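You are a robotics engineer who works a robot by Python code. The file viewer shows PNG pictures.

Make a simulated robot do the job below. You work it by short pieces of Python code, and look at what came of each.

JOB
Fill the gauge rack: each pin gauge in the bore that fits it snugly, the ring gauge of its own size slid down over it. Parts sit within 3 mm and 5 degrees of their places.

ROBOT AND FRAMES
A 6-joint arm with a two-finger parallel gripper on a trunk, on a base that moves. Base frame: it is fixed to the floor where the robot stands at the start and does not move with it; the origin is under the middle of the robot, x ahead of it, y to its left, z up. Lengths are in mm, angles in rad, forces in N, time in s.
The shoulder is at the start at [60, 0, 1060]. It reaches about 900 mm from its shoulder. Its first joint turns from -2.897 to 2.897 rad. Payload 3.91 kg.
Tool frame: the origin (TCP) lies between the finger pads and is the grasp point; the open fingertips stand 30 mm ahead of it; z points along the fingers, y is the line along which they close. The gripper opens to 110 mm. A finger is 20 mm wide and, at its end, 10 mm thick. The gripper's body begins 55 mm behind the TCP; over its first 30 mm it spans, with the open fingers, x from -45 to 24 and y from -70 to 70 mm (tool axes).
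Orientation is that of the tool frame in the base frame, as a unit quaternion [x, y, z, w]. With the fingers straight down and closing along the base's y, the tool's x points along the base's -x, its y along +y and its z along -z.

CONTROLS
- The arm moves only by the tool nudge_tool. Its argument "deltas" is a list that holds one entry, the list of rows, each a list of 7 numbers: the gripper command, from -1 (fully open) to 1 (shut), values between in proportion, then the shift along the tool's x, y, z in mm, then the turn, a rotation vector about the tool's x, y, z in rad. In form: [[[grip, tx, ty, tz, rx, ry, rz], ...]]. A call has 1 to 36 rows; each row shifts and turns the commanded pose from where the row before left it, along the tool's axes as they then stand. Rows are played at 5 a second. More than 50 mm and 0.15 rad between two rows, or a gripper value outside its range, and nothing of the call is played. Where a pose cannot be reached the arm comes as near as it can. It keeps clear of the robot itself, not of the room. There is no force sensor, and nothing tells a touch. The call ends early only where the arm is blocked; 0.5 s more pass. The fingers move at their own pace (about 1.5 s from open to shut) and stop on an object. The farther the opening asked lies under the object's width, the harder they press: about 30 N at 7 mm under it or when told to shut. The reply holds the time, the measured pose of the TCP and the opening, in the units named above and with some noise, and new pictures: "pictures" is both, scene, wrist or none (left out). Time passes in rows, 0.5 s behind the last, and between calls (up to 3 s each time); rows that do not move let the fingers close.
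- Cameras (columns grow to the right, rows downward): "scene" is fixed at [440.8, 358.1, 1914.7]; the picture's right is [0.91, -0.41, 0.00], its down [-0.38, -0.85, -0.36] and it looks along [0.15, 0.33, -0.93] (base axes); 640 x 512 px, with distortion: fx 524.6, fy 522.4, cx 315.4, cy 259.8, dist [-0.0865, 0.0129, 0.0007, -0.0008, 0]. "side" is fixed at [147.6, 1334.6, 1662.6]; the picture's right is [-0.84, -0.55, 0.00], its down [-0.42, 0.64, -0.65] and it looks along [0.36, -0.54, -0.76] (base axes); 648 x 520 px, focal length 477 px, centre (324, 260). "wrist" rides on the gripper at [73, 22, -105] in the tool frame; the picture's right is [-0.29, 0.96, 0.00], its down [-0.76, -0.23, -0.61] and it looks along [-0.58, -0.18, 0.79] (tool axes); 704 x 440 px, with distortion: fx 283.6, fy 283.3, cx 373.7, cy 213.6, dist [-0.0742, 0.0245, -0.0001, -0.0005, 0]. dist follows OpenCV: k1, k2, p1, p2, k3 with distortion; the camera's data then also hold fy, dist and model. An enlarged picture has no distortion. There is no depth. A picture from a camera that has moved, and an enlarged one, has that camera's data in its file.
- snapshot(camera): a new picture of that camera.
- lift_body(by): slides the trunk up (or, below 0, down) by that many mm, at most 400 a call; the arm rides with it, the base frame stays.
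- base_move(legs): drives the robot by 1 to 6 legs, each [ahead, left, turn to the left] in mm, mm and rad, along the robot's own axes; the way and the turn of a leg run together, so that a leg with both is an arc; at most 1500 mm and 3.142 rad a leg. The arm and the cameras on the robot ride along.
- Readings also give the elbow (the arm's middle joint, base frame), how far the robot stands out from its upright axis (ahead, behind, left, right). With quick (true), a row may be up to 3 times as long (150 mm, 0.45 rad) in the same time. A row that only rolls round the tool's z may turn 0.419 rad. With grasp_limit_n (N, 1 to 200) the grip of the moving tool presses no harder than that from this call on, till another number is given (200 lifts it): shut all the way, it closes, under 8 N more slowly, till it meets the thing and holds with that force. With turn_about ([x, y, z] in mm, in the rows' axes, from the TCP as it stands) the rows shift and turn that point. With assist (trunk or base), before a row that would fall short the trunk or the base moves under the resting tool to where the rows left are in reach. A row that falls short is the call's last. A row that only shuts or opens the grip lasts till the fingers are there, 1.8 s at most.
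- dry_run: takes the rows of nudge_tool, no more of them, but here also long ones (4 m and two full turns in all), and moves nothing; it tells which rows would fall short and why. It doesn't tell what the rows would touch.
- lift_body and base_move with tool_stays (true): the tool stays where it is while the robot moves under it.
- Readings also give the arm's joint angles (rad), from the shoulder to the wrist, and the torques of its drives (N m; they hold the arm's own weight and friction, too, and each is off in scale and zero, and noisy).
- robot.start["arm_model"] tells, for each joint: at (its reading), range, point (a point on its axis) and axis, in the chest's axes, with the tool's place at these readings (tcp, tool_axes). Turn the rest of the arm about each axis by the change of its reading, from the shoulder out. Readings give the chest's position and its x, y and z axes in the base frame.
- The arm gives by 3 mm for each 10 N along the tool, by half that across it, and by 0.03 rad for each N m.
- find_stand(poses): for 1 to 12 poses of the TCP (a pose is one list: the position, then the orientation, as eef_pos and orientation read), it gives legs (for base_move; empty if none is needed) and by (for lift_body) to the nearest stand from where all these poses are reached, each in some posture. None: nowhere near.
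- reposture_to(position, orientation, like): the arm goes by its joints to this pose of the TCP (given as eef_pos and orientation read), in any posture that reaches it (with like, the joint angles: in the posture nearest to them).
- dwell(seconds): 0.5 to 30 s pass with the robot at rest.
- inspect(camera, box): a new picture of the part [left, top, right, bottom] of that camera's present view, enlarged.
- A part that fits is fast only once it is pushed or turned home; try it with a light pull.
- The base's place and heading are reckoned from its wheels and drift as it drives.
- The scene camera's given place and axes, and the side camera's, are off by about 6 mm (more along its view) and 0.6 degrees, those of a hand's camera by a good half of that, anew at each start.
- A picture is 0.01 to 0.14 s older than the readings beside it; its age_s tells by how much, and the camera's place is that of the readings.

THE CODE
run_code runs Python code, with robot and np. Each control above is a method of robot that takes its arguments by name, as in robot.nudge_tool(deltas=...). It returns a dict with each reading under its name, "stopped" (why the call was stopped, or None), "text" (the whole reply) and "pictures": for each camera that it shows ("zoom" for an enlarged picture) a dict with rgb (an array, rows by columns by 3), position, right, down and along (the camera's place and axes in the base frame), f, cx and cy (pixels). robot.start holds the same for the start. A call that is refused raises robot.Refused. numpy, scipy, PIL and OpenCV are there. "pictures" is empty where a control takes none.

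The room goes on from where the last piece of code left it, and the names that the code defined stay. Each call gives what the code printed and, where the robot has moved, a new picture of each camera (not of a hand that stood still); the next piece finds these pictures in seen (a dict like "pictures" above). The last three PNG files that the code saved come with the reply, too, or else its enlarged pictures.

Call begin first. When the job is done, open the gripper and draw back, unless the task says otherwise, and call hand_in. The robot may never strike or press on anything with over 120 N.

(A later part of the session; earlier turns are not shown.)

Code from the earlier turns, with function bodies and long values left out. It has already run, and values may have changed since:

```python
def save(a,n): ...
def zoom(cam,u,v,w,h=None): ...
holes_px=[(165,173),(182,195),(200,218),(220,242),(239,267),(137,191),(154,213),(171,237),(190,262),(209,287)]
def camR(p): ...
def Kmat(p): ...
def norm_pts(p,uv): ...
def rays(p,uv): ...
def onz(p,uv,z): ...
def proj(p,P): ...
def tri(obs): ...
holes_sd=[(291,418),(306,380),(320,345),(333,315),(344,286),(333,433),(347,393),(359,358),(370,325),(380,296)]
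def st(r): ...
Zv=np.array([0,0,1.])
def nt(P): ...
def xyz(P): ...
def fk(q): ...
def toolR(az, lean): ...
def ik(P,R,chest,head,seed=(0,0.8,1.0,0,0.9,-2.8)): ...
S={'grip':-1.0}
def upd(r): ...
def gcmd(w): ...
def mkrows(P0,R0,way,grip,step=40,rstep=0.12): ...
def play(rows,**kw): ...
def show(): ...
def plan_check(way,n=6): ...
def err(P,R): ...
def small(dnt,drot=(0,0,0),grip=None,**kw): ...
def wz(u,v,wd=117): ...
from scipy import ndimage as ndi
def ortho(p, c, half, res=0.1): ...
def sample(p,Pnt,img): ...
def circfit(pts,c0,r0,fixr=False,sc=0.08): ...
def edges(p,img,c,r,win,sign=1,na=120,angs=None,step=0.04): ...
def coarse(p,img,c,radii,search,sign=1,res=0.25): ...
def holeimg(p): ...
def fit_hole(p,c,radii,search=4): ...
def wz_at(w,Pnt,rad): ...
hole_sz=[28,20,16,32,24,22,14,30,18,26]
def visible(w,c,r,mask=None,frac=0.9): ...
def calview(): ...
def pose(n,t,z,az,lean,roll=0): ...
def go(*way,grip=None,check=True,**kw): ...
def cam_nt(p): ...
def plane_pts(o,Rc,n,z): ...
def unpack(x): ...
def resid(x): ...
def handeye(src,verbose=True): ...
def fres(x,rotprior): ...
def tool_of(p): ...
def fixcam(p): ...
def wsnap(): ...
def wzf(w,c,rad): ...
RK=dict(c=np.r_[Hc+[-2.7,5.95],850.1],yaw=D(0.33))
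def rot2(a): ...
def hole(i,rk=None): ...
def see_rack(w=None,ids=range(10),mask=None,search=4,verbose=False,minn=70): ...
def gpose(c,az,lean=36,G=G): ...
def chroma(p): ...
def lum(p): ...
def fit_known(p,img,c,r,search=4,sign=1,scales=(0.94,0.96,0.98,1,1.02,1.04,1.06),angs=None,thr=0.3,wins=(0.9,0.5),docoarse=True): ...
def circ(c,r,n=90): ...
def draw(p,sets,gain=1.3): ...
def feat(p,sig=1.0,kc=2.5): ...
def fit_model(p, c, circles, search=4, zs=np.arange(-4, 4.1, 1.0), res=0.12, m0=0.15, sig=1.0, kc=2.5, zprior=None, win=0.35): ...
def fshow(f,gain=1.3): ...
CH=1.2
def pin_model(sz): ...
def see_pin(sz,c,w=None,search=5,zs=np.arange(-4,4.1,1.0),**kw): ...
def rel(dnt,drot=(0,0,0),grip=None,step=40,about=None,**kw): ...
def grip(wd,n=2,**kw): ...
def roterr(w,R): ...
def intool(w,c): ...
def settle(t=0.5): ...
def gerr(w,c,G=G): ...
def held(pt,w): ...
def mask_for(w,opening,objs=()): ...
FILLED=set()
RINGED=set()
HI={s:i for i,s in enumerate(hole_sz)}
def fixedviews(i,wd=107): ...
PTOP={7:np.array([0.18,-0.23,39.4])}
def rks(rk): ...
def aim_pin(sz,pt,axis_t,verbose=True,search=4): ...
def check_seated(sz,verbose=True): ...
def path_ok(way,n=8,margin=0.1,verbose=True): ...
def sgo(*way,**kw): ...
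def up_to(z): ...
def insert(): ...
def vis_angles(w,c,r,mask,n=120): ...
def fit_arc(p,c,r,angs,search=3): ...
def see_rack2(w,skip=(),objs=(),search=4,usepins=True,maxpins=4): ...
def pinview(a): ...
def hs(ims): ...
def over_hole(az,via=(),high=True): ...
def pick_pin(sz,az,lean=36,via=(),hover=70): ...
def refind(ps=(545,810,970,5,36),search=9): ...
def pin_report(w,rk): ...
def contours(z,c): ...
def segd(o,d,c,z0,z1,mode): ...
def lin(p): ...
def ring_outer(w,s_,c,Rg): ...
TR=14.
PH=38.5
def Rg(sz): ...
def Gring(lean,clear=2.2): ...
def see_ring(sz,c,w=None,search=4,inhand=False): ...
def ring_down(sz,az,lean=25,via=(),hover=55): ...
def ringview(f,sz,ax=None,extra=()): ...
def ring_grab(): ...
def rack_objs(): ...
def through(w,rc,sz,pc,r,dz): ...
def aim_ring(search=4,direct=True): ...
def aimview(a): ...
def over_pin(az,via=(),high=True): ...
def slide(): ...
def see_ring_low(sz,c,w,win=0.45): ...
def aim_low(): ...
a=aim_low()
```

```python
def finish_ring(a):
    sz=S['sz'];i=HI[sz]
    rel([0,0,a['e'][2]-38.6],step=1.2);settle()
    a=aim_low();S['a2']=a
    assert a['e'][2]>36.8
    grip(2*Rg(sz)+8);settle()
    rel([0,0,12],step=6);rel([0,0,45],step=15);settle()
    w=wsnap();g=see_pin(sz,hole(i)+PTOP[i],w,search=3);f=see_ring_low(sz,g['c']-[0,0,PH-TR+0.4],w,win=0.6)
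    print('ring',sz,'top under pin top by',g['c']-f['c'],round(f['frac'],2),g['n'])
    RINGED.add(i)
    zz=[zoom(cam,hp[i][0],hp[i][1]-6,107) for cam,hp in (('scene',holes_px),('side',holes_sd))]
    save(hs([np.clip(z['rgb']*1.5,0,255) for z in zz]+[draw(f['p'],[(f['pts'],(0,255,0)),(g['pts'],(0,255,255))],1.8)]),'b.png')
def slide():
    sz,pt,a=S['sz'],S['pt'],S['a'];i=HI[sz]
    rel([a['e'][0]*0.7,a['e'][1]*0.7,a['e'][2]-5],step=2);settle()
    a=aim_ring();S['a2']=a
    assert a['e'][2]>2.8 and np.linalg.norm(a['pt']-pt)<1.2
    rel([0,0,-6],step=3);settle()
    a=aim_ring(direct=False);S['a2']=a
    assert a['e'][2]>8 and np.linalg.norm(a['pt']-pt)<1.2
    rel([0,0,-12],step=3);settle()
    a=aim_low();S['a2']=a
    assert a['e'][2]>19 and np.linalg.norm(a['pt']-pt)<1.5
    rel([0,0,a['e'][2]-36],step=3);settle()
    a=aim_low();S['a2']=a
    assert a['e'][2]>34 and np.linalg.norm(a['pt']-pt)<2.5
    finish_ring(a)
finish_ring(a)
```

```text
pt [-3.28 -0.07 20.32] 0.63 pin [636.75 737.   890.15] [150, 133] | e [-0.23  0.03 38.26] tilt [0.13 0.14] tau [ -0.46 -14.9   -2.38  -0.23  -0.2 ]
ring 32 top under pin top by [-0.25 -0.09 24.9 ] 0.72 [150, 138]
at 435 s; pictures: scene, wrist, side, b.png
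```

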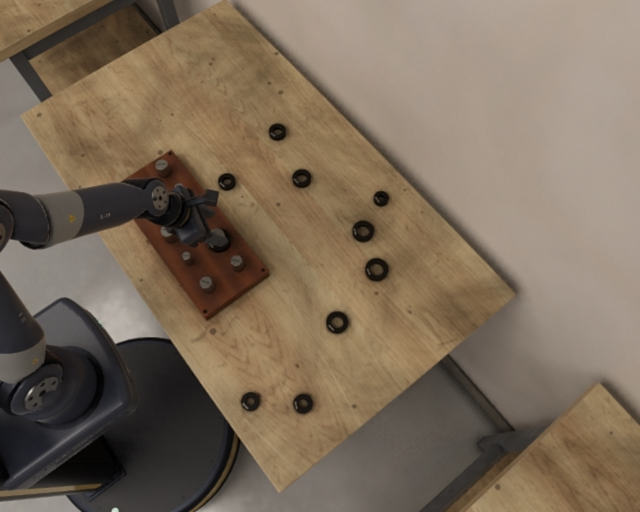

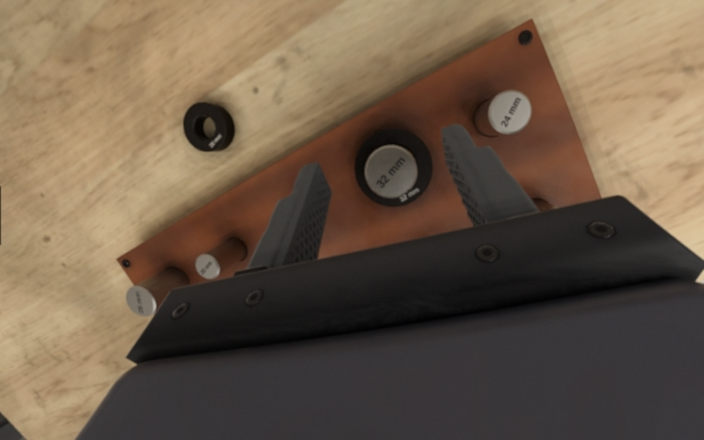

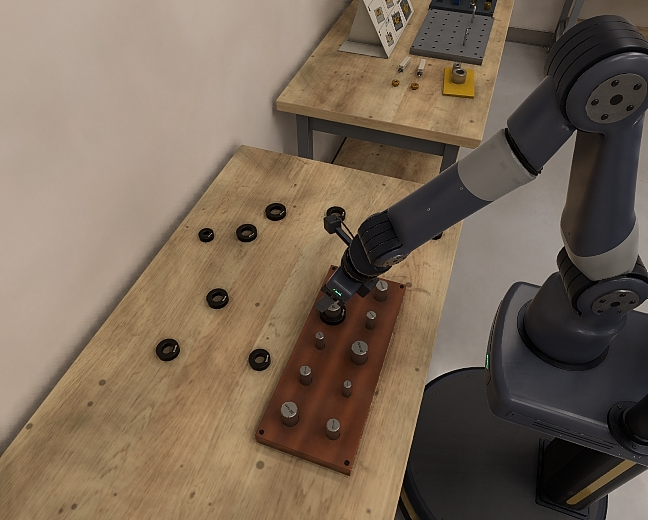

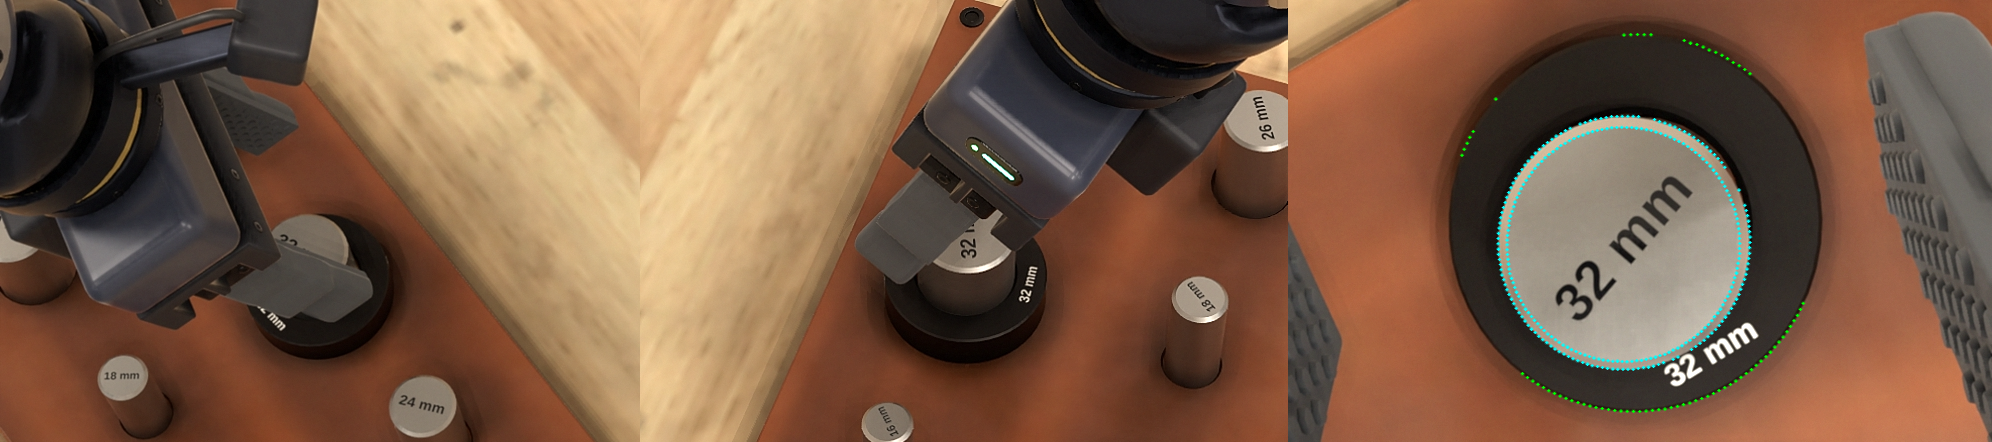

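```python
f=ring_down(28,-25)
save(ring_grab(),'c.png')
over_pin(-3,via=[gpose([750,780,945],-12,25,G=S['pt'])])
```

```text
hover [914.73 569.68 832.65] 0.98 [  2.81   3.96 -59.02] table est [915.75 566.45 839.  ]
near [914.8  569.17 832.58] 0.98 [ -0.54  -0.45 -16.68]
at [914.77 568.04 831.47] 0.98 [ 0.52 -0.67 -1.4 ] [-0.02  0.14  0.34]
at [913.73 570.2  832.16] 0.96 [-0.39 -0.45 -0.65] [ 0.39 -0.24  0.33]
gripped [-3.96 -0.04 20.54] 0.91 opening 49.2
lifted [-4.09 -0.06 20.76] 1.0 opening 49.2
 pt [-3.99 -0.03 20.62] 1.0 rack [596.12 814.15 851.17] 0.16 h[] p[1, 2] rms 0.048 | e [  2.59   1.35 -13.39] direct [-0.38 -0.44 -0.01] [94, 72] tilt [-0.03  0.19]
 pt [-3.97 -0.02 20.62] 1.0 rack [597.25 813.47 850.46] 0.49 h[] p[1] rms 0.000 | e [-0.58 -0.02 -3.4 ] direct [-0.11 -0.53 -0.84] [147, 72] tilt [-0.04  0.18]
at 455 s; pictures: scene, wrist, side, c.png, a.png
```

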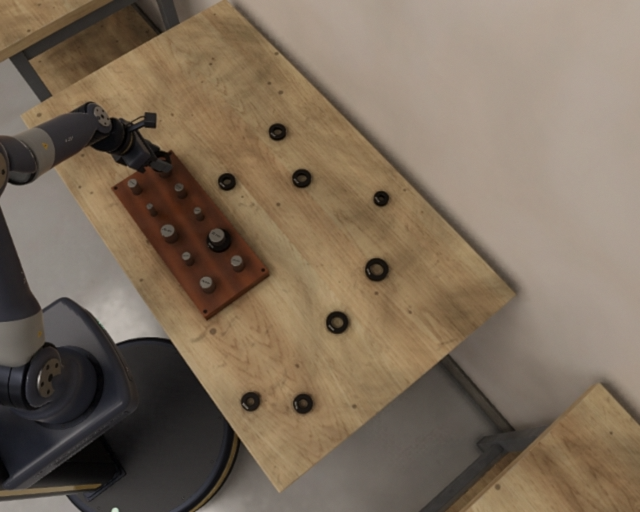

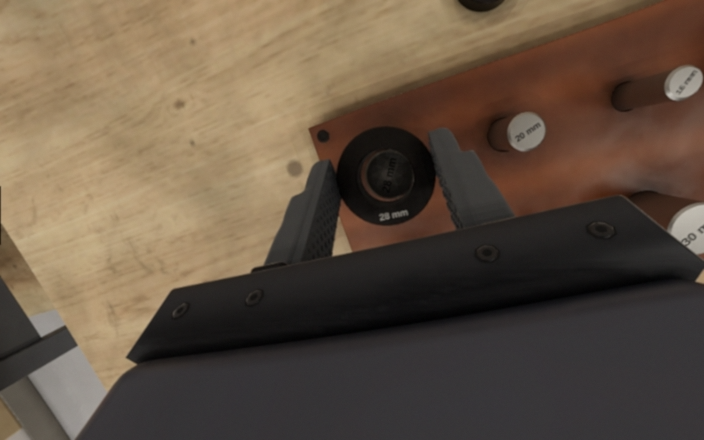

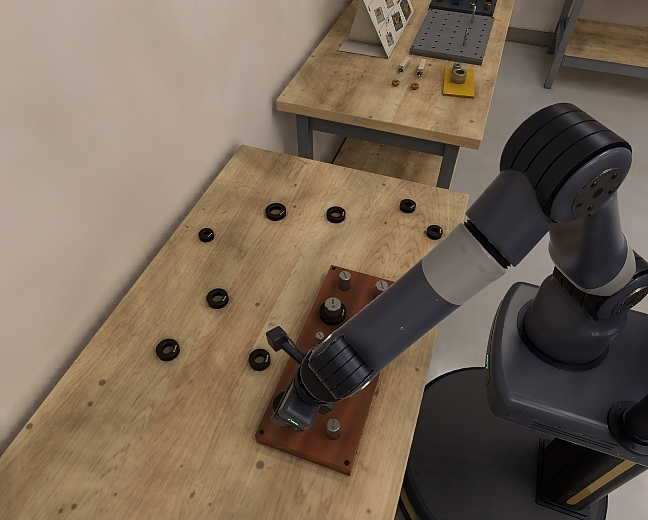

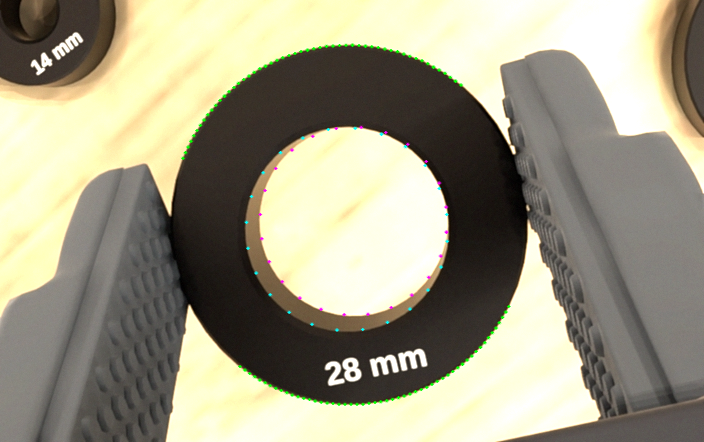

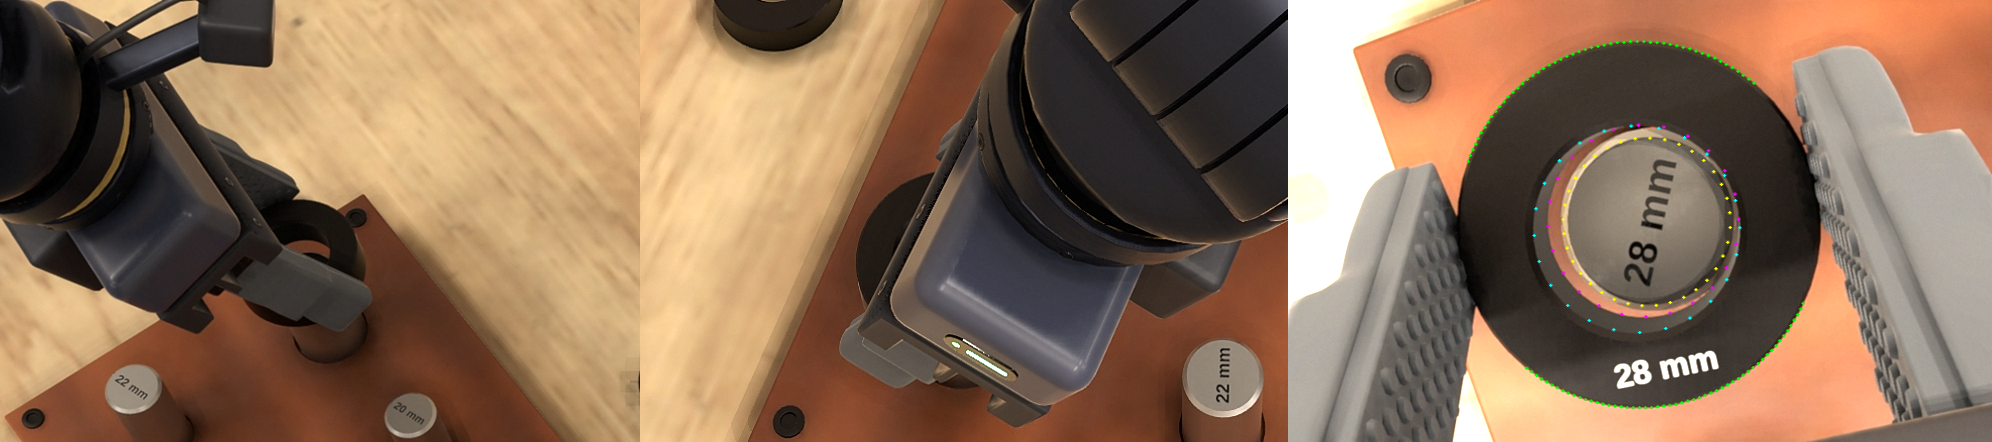

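```python
_aim_ring=aim_ring
def aim_ring(search=4,direct=True):
    a=_aim_ring(search,direct)
    if a['pd'] is not None and sum(a['nn'])>=120 and a['nn'][0]>=70:
        a['e']=a['e']+(a['pd']-a['pc'])*[1,1,0.5];a['pc']=a['pd'];print('   direct e',a['e'])
    return a
a=aim_ring();rel(a['e']*[0.8,0.8,0]);settle();S['a']=aim_ring()
assert np.linalg.norm(S['a']['e'][:2])<1.0
slide()
```

```text
pt [-3.98 -0.02 20.62] 1.0 rack [597.25 813.47 850.47] 0.49 h[] p[1] rms 0.000 | e [-0.58 -0.02 -3.4 ] direct [-0.11 -0.54 -0.82] [147, 72] tilt [-0.04  0.18]
   direct e [-0.69 -0.55 -3.81]
 pt [-3.97 -0.02 20.6 ] 1.0 rack [597.14 813.98 851.33] 0.49 h[] p[1] rms 0.003 | e [-0.12  0.63 -3.39] direct [-0.   -0.5  -0.79] [149, 75] tilt [0.04 0.16]
   direct e [-0.12  0.13 -3.78]
 pt [-3.96 -0.02 20.6 ] 1.0 rack [597.38 813.43 850.49] 0.49 h[] p[1] rms 0.000 | e [0.89 0.87 6.09] direct [-0.64 -0.86 -0.  ] [100, 75] tilt [-0.    0.18]
   direct e [0.25 0.01 6.09]
 pt [-3.95 -0.02 20.59] 1.0 rack [597.55 814.34 850.92] 0.49 h[] p[1] rms 0.002 | e [ 1.18  0.8  11.91] direct None None tilt [-0.1   0.13]
 pt [-3.99 -0.05 20.7 ] 0.93 pin [634.95 965.98 890.44] [150, 137] | e [ 0.2  -0.15 24.31] tilt [0.02 0.08] tau [ -0.74 -18.87  -3.21  -0.32  -0.17]
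 pt [-3.93 -0.05 20.62] 0.63 pin [634.3  965.35 890.14] [150, 137] | e [ 0.02  0.17 35.36] tilt [0.03 0.2 ] tau [ -0.67 -18.65  -3.29  -0.37  -0.16]
 pt [-3.91 -0.05 20.6 ] 0.67 pin [635.   965.34 889.62] [150, 136] | e [ 0.14 -0.19 38.07] tilt [-0.08  0.19] tau [ -1.09 -18.85  -3.16  -0.23  -0.31]
ring 28 top under pin top by [ 0.12 -0.26 24.97] 0.74 [150, 124]
at 467 s; pictures: scene, wrist, side, b.png
```

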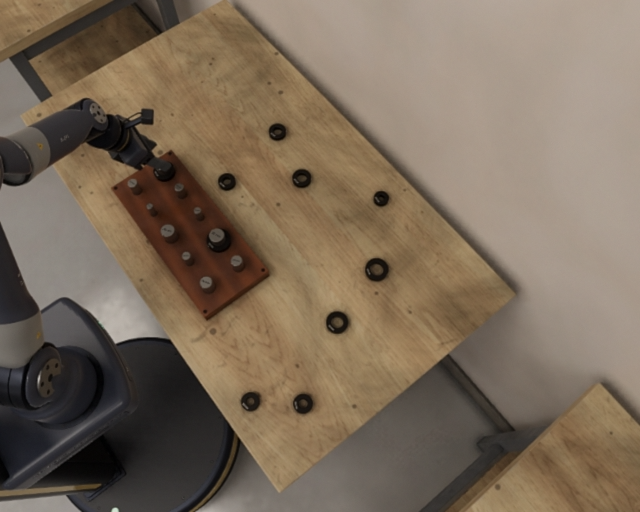

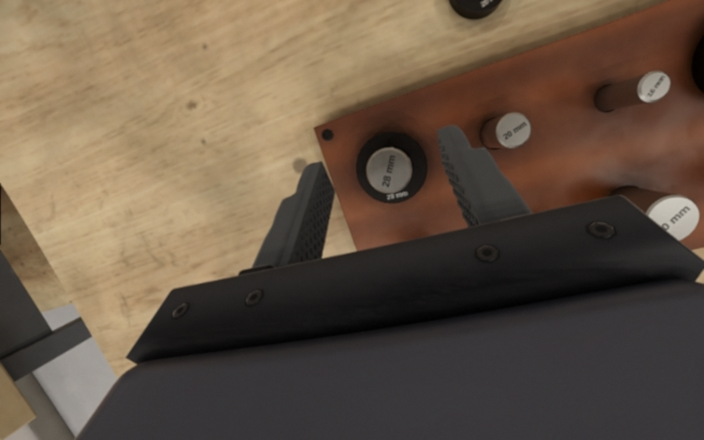

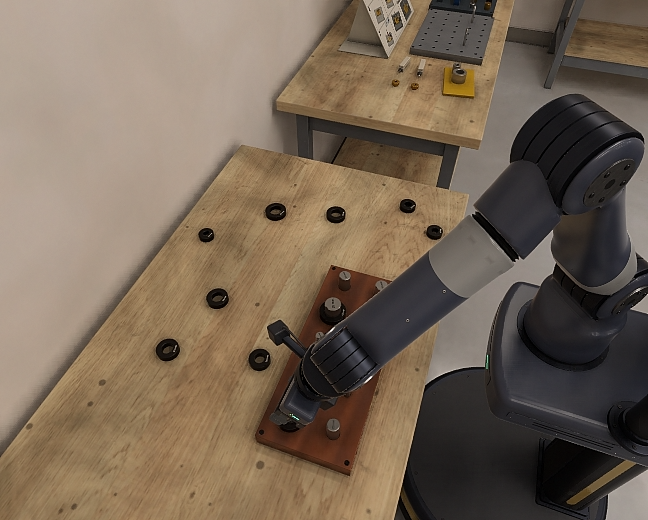

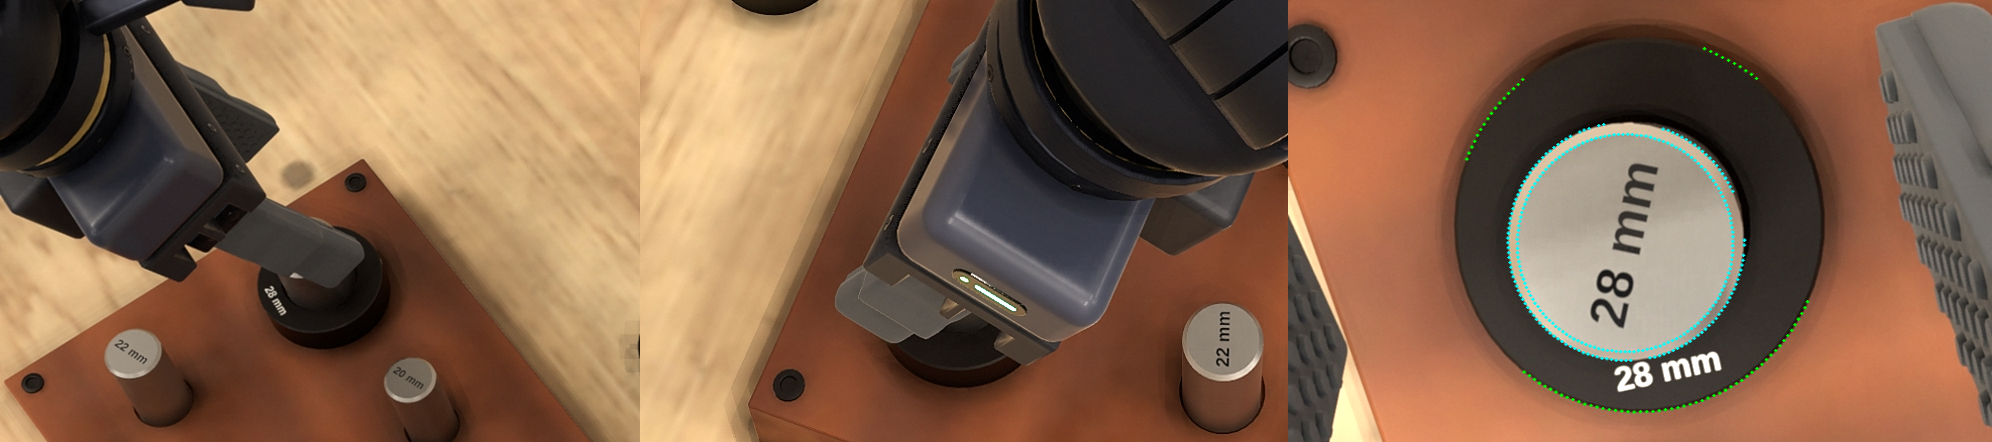

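```python
f=ring_down(22,2,lean=28)
save(ring_grab(),'c.png')
over_pin(-3)
```

```text
hover [921.57 910.04 832.5 ] 0.96 [ -1.68   0.69 -55.56] table est [925.49 908.09 839.  ]
near [921.24 911.83 832.64] 0.84 [ -0.97  -0.35 -16.84]
at [921.62 911.14 832.53] 0.88 [-0.09  0.49 -1.95] [-0.19  0.19  0.01]
at [920.23 911.31 833.65] 0.87 [-0.38  0.42 -0.74] [-0.21  0.11 -0.07]
gripped [-4.18 -0.04 20.19] 0.74 opening 42.8
lifted [-4.35 -0.07 20.44] 1.0 opening 42.8
 pt [-4.21 -0.05 20.34] 1.0 rack [598.22 814.06 848.66] 0.45 h[] p[6, 0, 7] rms 0.090 | e [  4.17   0.53 -17.48] direct [0.01 0.12 0.01] [83, 61] tilt [-0.32 -0.3 ]
   direct e [  4.19   0.65 -17.48]
 pt [-4.22 -0.01 20.32] 1.0 rack [597.65 813.28 848.07] 0.49 h[] p[6, 0] rms 0.085 | e [-0.12  0.01 -3.42] direct [-0.04  0.14  0.95] [133, 74] tilt [0.01 0.26]
   direct e [-0.16  0.16 -2.94]
at 485 s; pictures: scene, wrist, side, c.png, a.png
```

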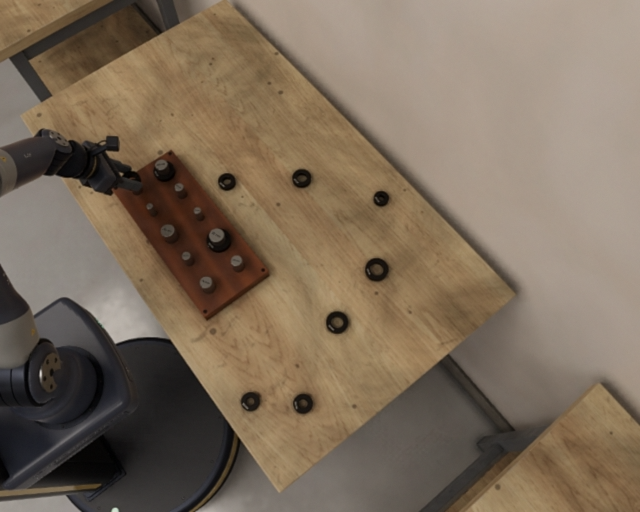

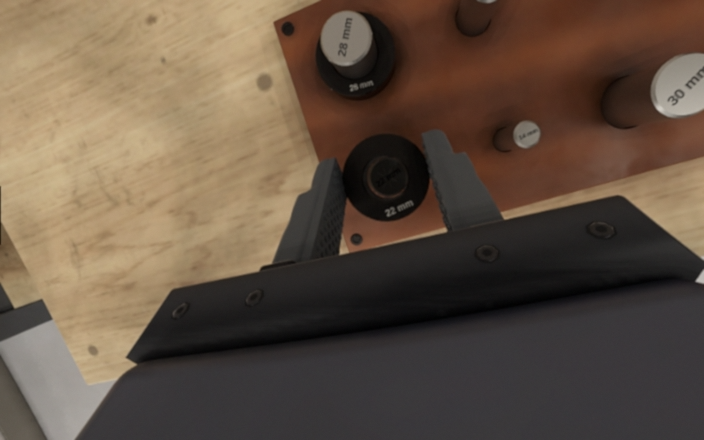

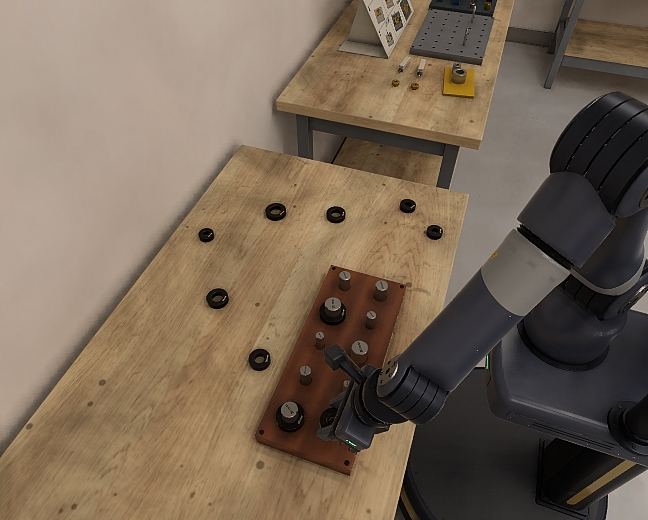

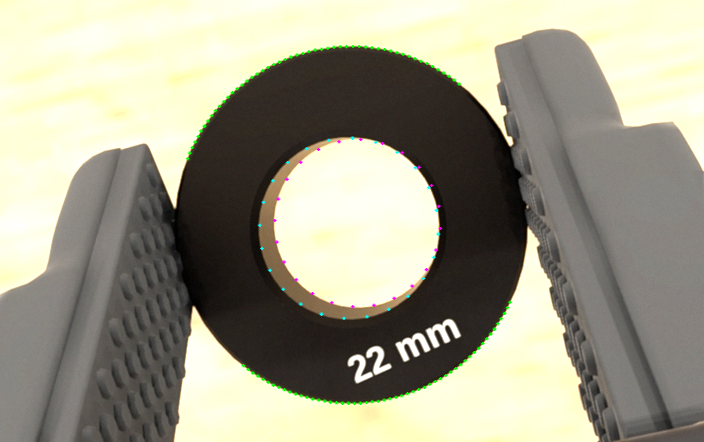

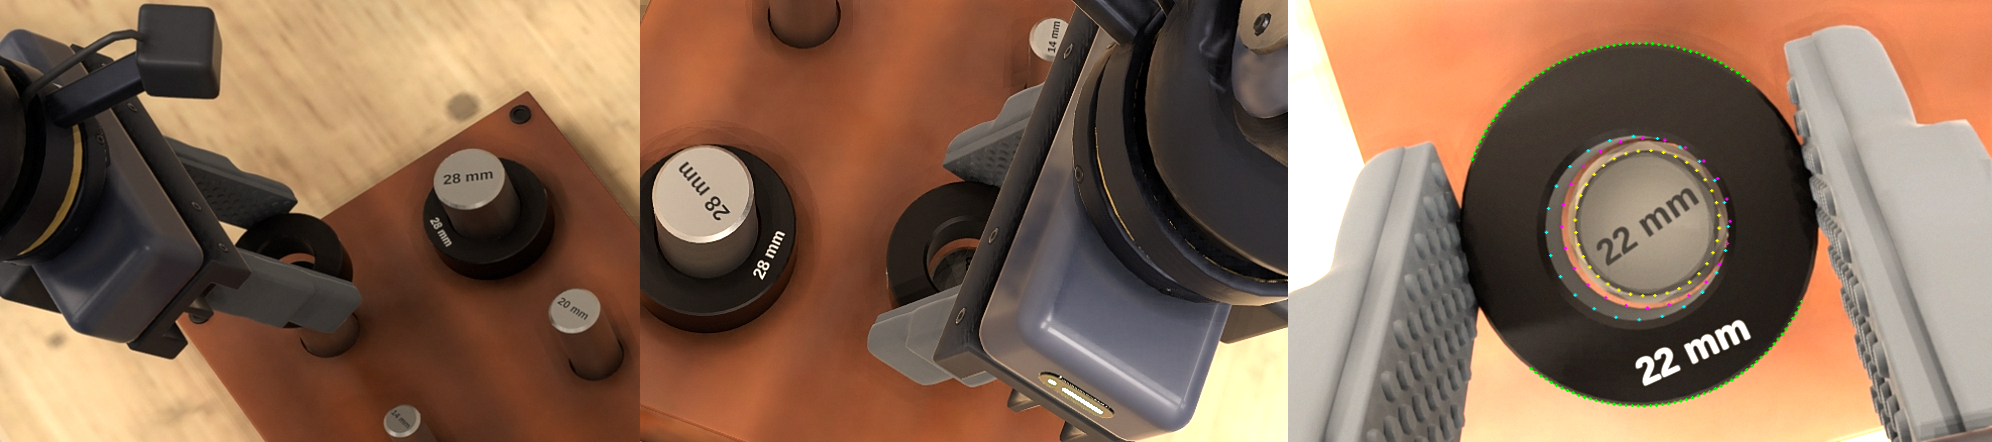

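```python
slide()
f=ring_down(14,-18,lean=34,via=[pose(780,780,965,-12,30)])
save(ring_grab(),'c.png')
over_pin(-3,via=[gpose([760,800,945],-14,34,G=S['pt'])])
```

```text
pt [-4.21 -0.01 20.29] 1.0 rack [598.01 814.6  851.57] 0.49 h[] p[6] rms 0.008 | e [-0.48  1.05  7.25] direct [ 0.35 -1.09  0.65] [150, 24] tilt [0.04 0.28]
   direct e [-0.13 -0.03  7.58]
 pt [-4.19 -0.01 20.27] 1.0 rack [598.25 814.53 850.54] 0.49 h[] p[6] rms 0.004 | e [-0.6   1.34 13.26] direct None None tilt [-0.03  0.17]
 pt [-4.29 -0.03 20.46] 0.93 pin [557.3  964.27 890.86] [149, 133] | e [ 0.15 -0.2  24.72] tilt [0.08 0.14] tau [ -0.46 -16.76  -2.81  -0.4    0.1 ]
 pt [-4.25 -0.05 20.4 ] 0.57 pin [557.39 965.07 889.97] [150, 137] | e [-0.17 -0.01 36.  ] tilt [0.09 0.07] tau [  0.28 -16.78  -2.47  -0.46   0.48]
 pt [-4.23 -0.04 20.39] 0.53 pin [557.24 964.44 889.74] [150, 141] | e [ 0.04  0.05 37.96] tilt [-0.07  0.24] tau [ -0.57 -16.7   -2.63  -0.35   0.06]
ring 22 top under pin top by [ 0.1   0.07 25.29] 0.92 [148, 139]
hover [1003.58  609.28  832.55] 0.99 [  4.89   7.44 -50.89] table est [1002.96  604.23  839.  ]
near [1002.45  609.05  833.38] 0.97 [ -0.93  -1.06 -17.37]
at [1002.36  609.2   832.45] 0.97 [ 0.84  0.01 -1.4 ] [0.13 0.11 0.07]
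at [1002.35  609.83  834.72] 0.96 [-0.98  0.29 -0.54] [0.15 0.16 0.09]
at [1003.62  607.64  833.54] 0.96 [ 0.1  -0.06 -0.39] [0.19 0.09 0.06]
gripped [-2.07 -0.02 21.72] 0.88 opening 34.6
lifted [-2.21 -0.01 21.96] 1.0 opening 34.6
 pt [-2.14 -0.02 21.89] 1.0 rack [595.94 813.35 849.88] 0.43 h[] p[5, 7, 1, 0, 8] rms 0.095 | e [  0.64  -1.03 -17.38] direct [0.2  0.27 0.  ] [81, 54] tilt [0.14 0.04]
   direct e [  0.84  -0.76 -17.38]
 pt [-2.13 -0.01 21.87] 1.0 rack [597.69 812.9  849.66] 0.42 h[] p[7, 5, 1, 0] rms 0.092 | e [-0.84 -0.14 -2.51] direct [ 0.12  0.29 -0.  ] [92, 62] tilt [0.09 0.09]
   direct e [-0.72  0.15 -2.51]
 pt [-2.13 -0.01 21.87] 1.0 rack [597.57 812.93 850.16] 0.40 h[] p[7, 5, 1, 0] rms 0.088 | e [ 0.06  0.53 -2.73] direct [ 0.12  0.22 -0.  ] [106, 41] tilt [0.12 0.02]
   direct e [ 0.18  0.75 -2.74]
 pt [-2.13 -0.01 21.87] 1.0 rack [597.19 813.88 849.15] 0.44 h[] p[5, 7, 1, 0] rms 0.086 | e [-0.36 -0.53 -1.95] direct [0.14 0.28 0.01] [89, 62] tilt [0.15 0.01]
   direct e [-0.22 -0.25 -1.95]
at 519 s; pictures: scene, wrist, side, b.png, c.png, a.png
```

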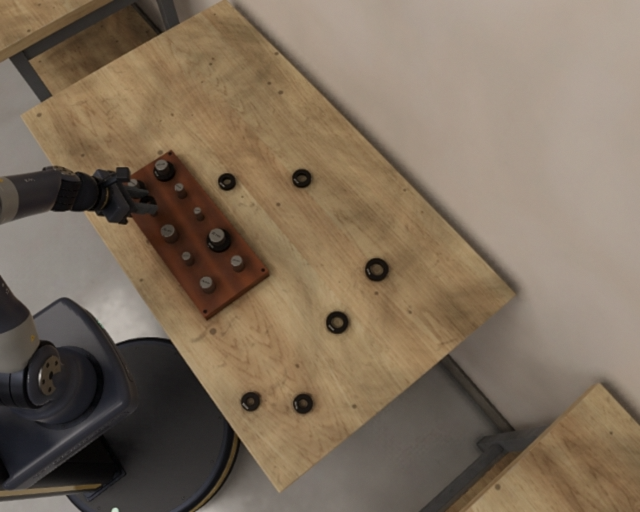

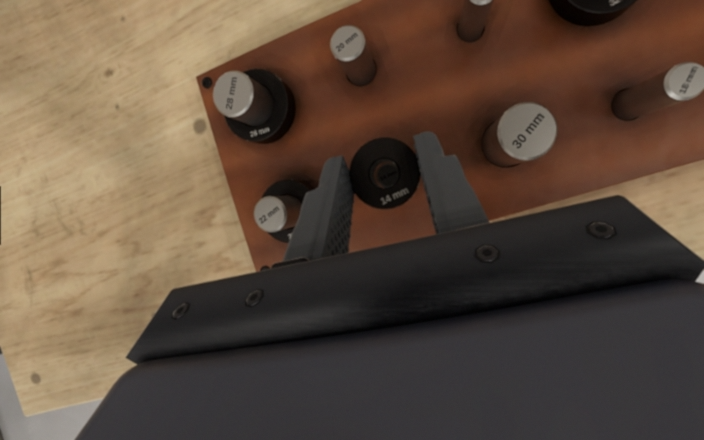

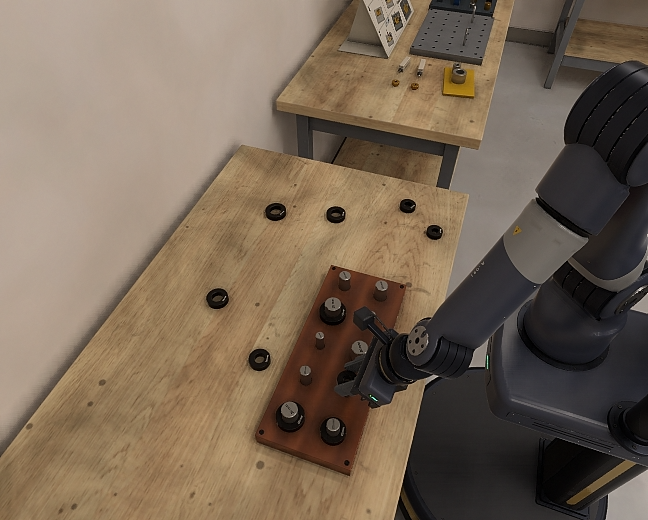

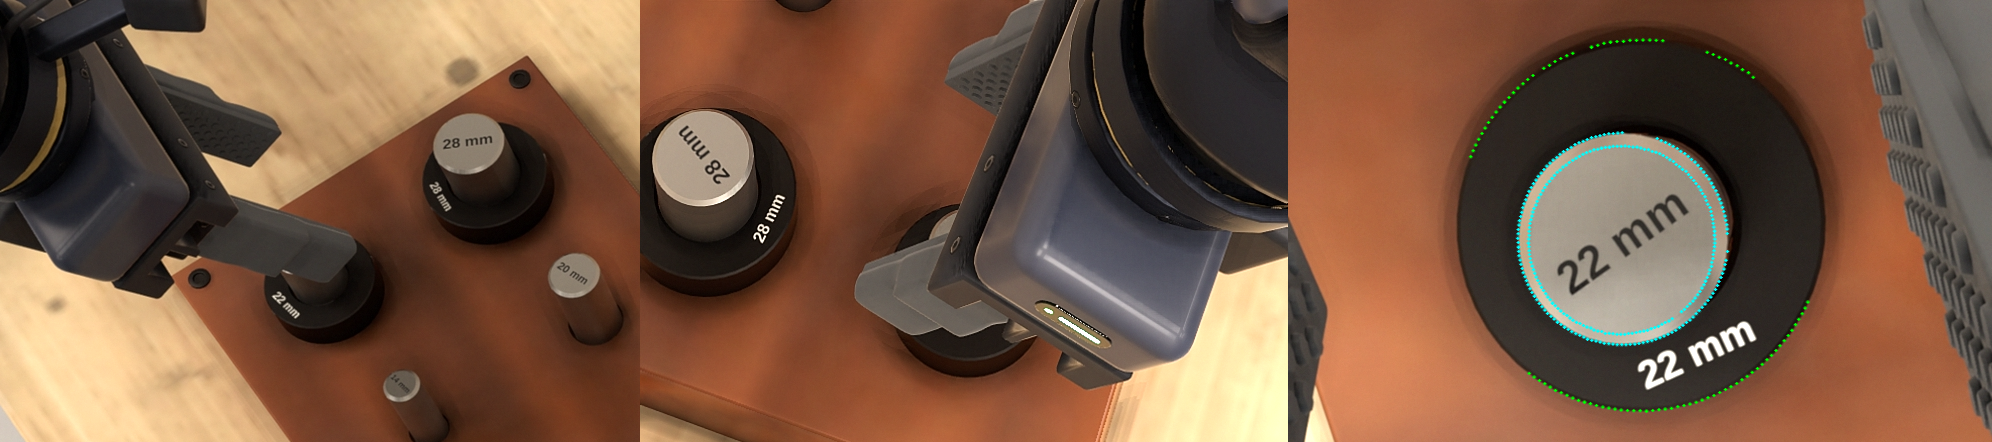

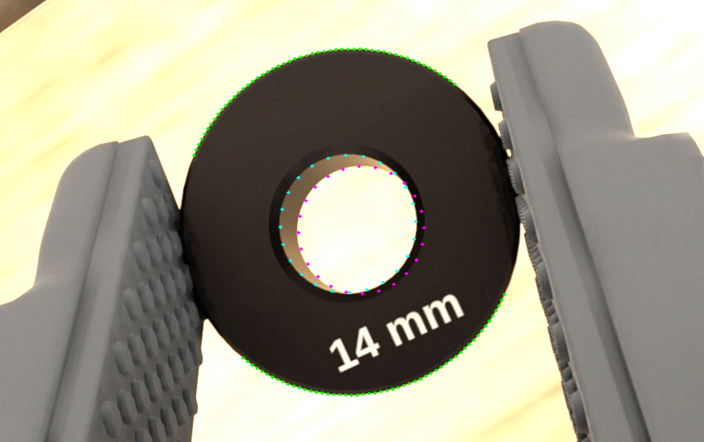

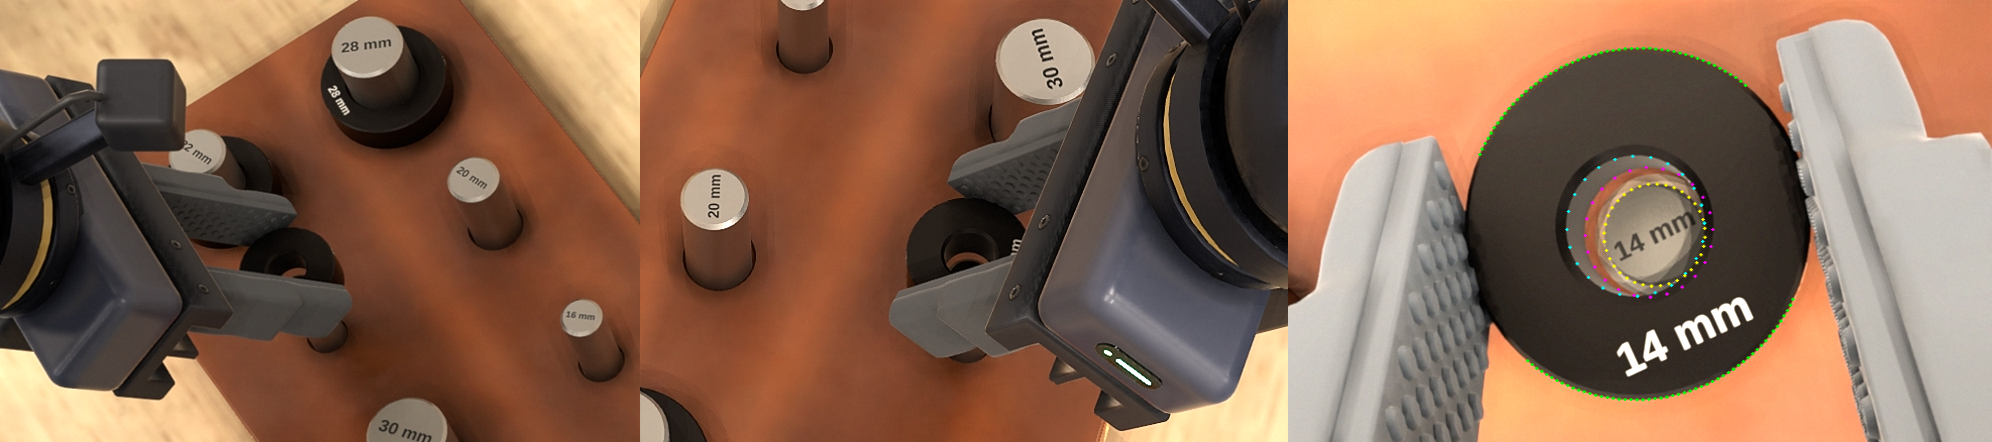

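```python
slide()
f=ring_down(20,0,lean=24)
save(ring_grab(),'c.png')
over_pin(0)
```

```text
pt [-2.12 -0.01 21.86] 1.0 rack [597.57 813.95 849.25] 0.52 h[] p[5, 7, 1, 0] rms 0.086 | e [-0.34 -0.89  4.88] direct [0.25 0.79 0.01] [23, 66] tilt [0.15 0.11]
 pt [-2.12 -0.01 21.86] 1.0 rack [597.78 812.42 850.58] 0.51 h[] p[5, 7, 1, 0] rms 0.078 | e [ 0.16 -1.16 10.79] direct None None tilt [0.19 0.06]
 pt [-2.2  -0.05 22.02] 1.0 pin [559.32 890.3  890.34] [149, 145] | e [ 0.37  0.1  23.65] tilt [ 0.26 -0.03] tau [ -0.52 -14.09  -2.25  -0.39   0.51]
 pt [-2.13 -0.07 21.9 ] 0.77 pin [557.49 891.1  888.85] [148, 138] | e [ 0.28  0.52 37.42] tilt [0.2  0.15] tau [ -0.58 -14.73  -2.05  -0.31   0.34]
 pt [-2.12 -0.08 21.9 ] 0.77 pin [557.49 891.12 888.89] [150, 140] | e [ 0.28  0.53 37.35] tilt [0.2  0.15] tau [ -0.74 -14.49  -1.9   -0.35   0.3 ]
ring 14 top under pin top by [-0.12 -0.15 25.86] 0.98 [147, 132]
hover [741.26 869.52 832.26] 0.94 [ -3.2    2.44 -55.22] table est [745.77 865.66 839.  ]
near [742.36 869.74 832.91] 0.85 [  0.8   -0.1  -17.95]
at [741.23 869.73 834.  ] 0.93 [-0.31  0.3  -2.35] [-0.19  0.1   0.14]
at [740.61 869.82 833.4 ] 0.89 [ 0.34 -0.43 -0.86] [-0.02  0.18  0.09]
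at [741.15 869.97 832.83] 0.92 [-0.64  0.11  0.06] [-0.05  0.17  0.11]
gripped [-4.73 -0.06 19.57] 0.79 opening 40.7
lifted [-4.83 -0.04 19.7 ] 1.0 opening 40.7
 pt [-4.74 -0.04 19.61] 1.0 rack [598.16 814.08 849.56] 0.57 h[] p[0, 2] rms 0.061 | e [  4.44   0.14 -16.49] direct [0.45 0.03 0.  ] [69, 63] tilt [0.01 0.15]
 pt [-4.73 -0.04 19.59] 1.0 rack [595.88 814.   850.  ] 0.55 h[] p[0, 2] rms 0.057 | e [-1.02  0.   -4.4 ] direct [ 0.45  0.05 -0.34] [121, 55] tilt [0.08 0.12]
   direct e [-0.56  0.05 -4.57]
at 547 s; pictures: scene, wrist, side, b.png, c.png, a.png
```

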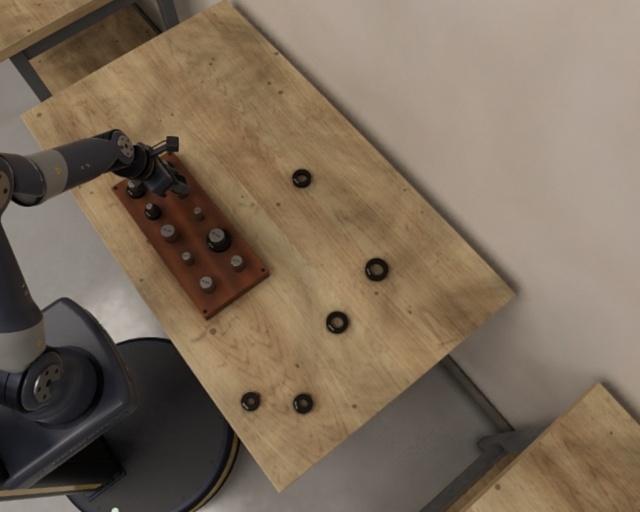

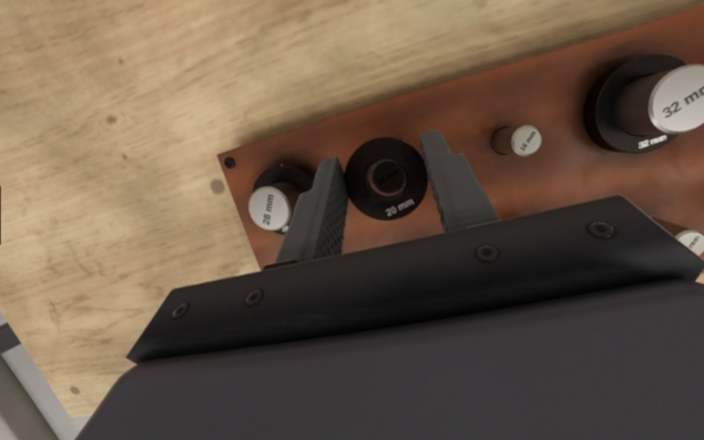

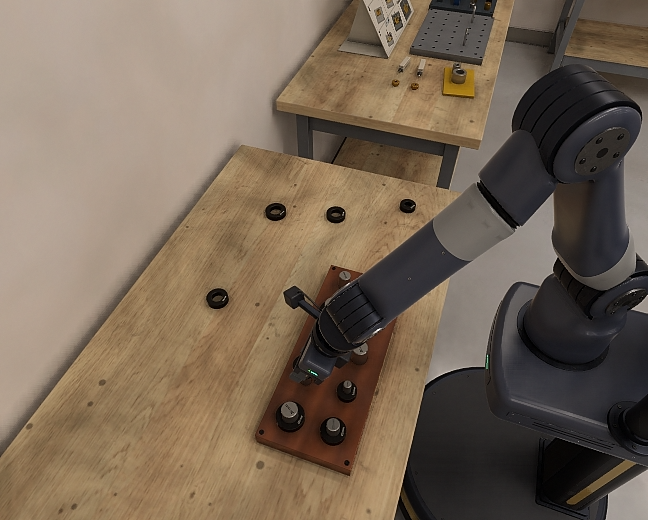

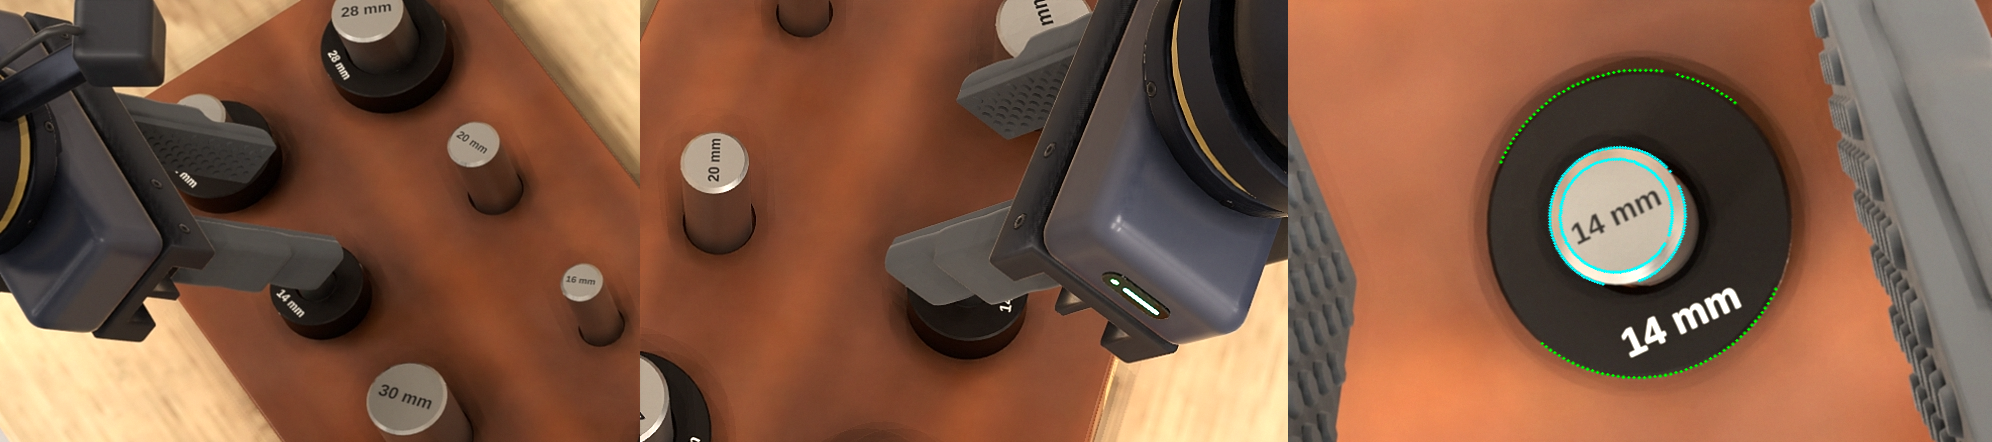

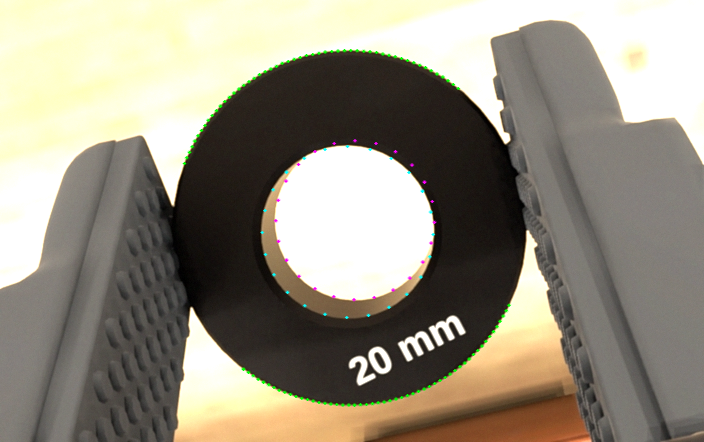

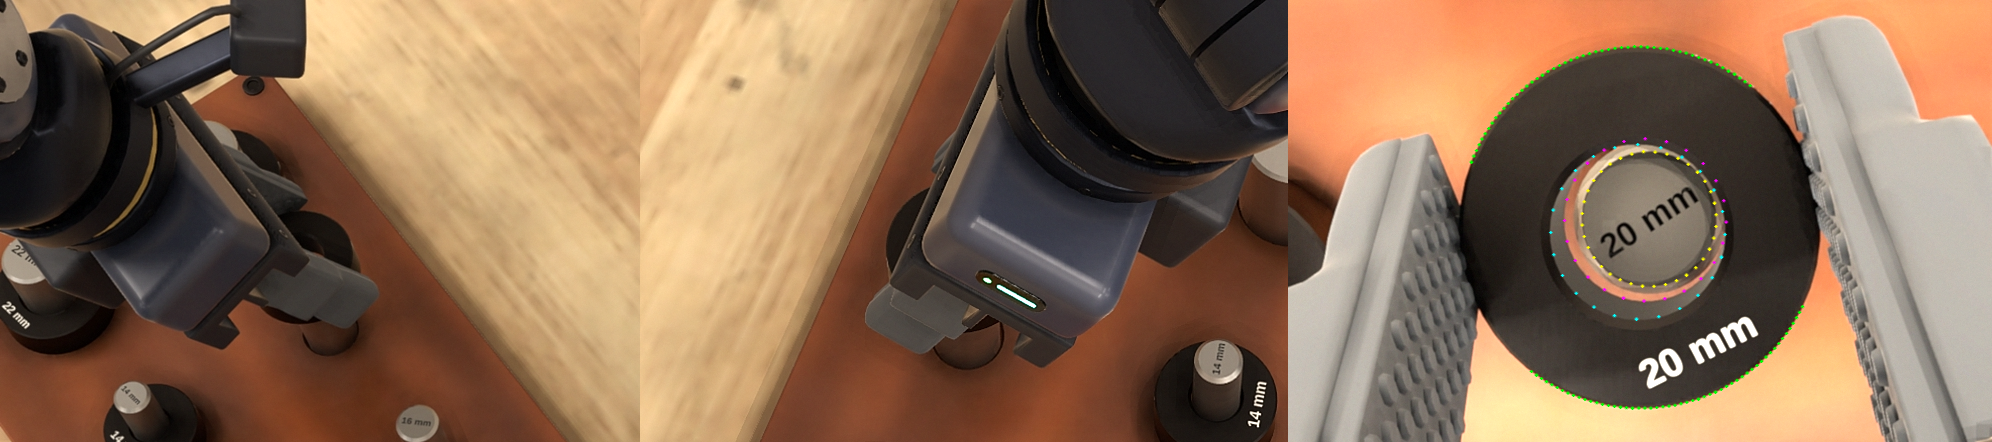

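```python
slide()
sgo(up_to(1000),pose(640,880,1000,-5,30))
r=upd(robot.base_move(legs=[[0,-175,0]]));print(r['stopped']);settle(2);show()
w,rk=refind((555,800,970,0,34),search=8)
pin_report(w,rk)
save(w['rgb'],'a.png')
```

```text
pt [-4.72 -0.06 19.59] 1.0 rack [595.89 813.32 850.27] 0.55 h[] p[2, 0] rms 0.052 | e [-1.28 -0.4   4.97] direct [1.27 0.09 1.69] [145, 18] tilt [-0.04 -0.2 ]
   direct e [-0.01 -0.31  5.81]
 pt [-4.73 -0.07 19.6 ] 0.91 rack [597.66 813.95 850.63] 0.63 h[] p[2, 0] rms 0.054 | e [-1.4   0.4  10.58] direct None None tilt [-0.01 -0.11]
 pt [-4.87 -0.13 19.88] 0.79 pin [637.78 890.01 891.91] [145, 134] | e [ 0.47 -0.39 23.14] tilt [-0.15 -0.25] tau [ -0.57 -17.16  -3.09  -0.32  -0.33]
 pt [-5.05 -0.13 20.05] 0.56 pin [635.11 890.03 889.48] [149, 137] | e [-0.09 -0.21 35.34] tilt [-0.09 -0.14] tau [ -0.66 -16.92  -2.99  -0.27  -0.36]
 pt [-4.96 -0.13 19.92] 0.53 pin [634.59 889.89 888.79] [149, 140] | e [-0.12 -0.04 37.45] tilt [ 0.02 -0.28] tau [  0.21 -16.77  -3.12  -0.44  -0.25]
ring 20 top under pin top by [-0.12 -0.04 25.45] 0.74 [150, 132]
None
tcp nt [ 640.12  704.99 1000.  ] az -4.9 lean 30.11 ytilt -0.03 q [-0.63  0.48  1.7  -0.59  0.63 -2.  ] open 49.9 chest [ 152.73  478.54 1060.4 ]
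rack [595.91 815.32 850.29] 0.47 h[] p[7, 2, 3, 1] rms 0.076
rack [595.91 815.32 850.27] 0.48 h[] p[7, 2, 3, 1] rms 0.078
28 [-1.36 -1.84 40.13] [61, 136] by sight line 37.88 (slant 0.99)
20 [-0.61 -1.2  40.19] [82, 131] by sight line 38.24 (slant 0.67)
16 [-0.87 -0.26 40.55] [147, 150] by sight line 38.56 (slant 0.45)
32 [-0.15 -0.07 39.43] [128, 146] by sight line 39.23 (slant 0.49)
22 [-0.05 -2.33 40.51] [91, 150] by sight line 37.91 (slant 0.90)
30 [ 0.09 -0.36 39.37] [143, 139] by sight line 37.27 (slant 0.15)
26 [-0.22  0.36 39.67] [126, 150] by sight line 39.04 (slant 0.61)
at 566 s; pictures: scene, wrist, side, b.png, a.png
```

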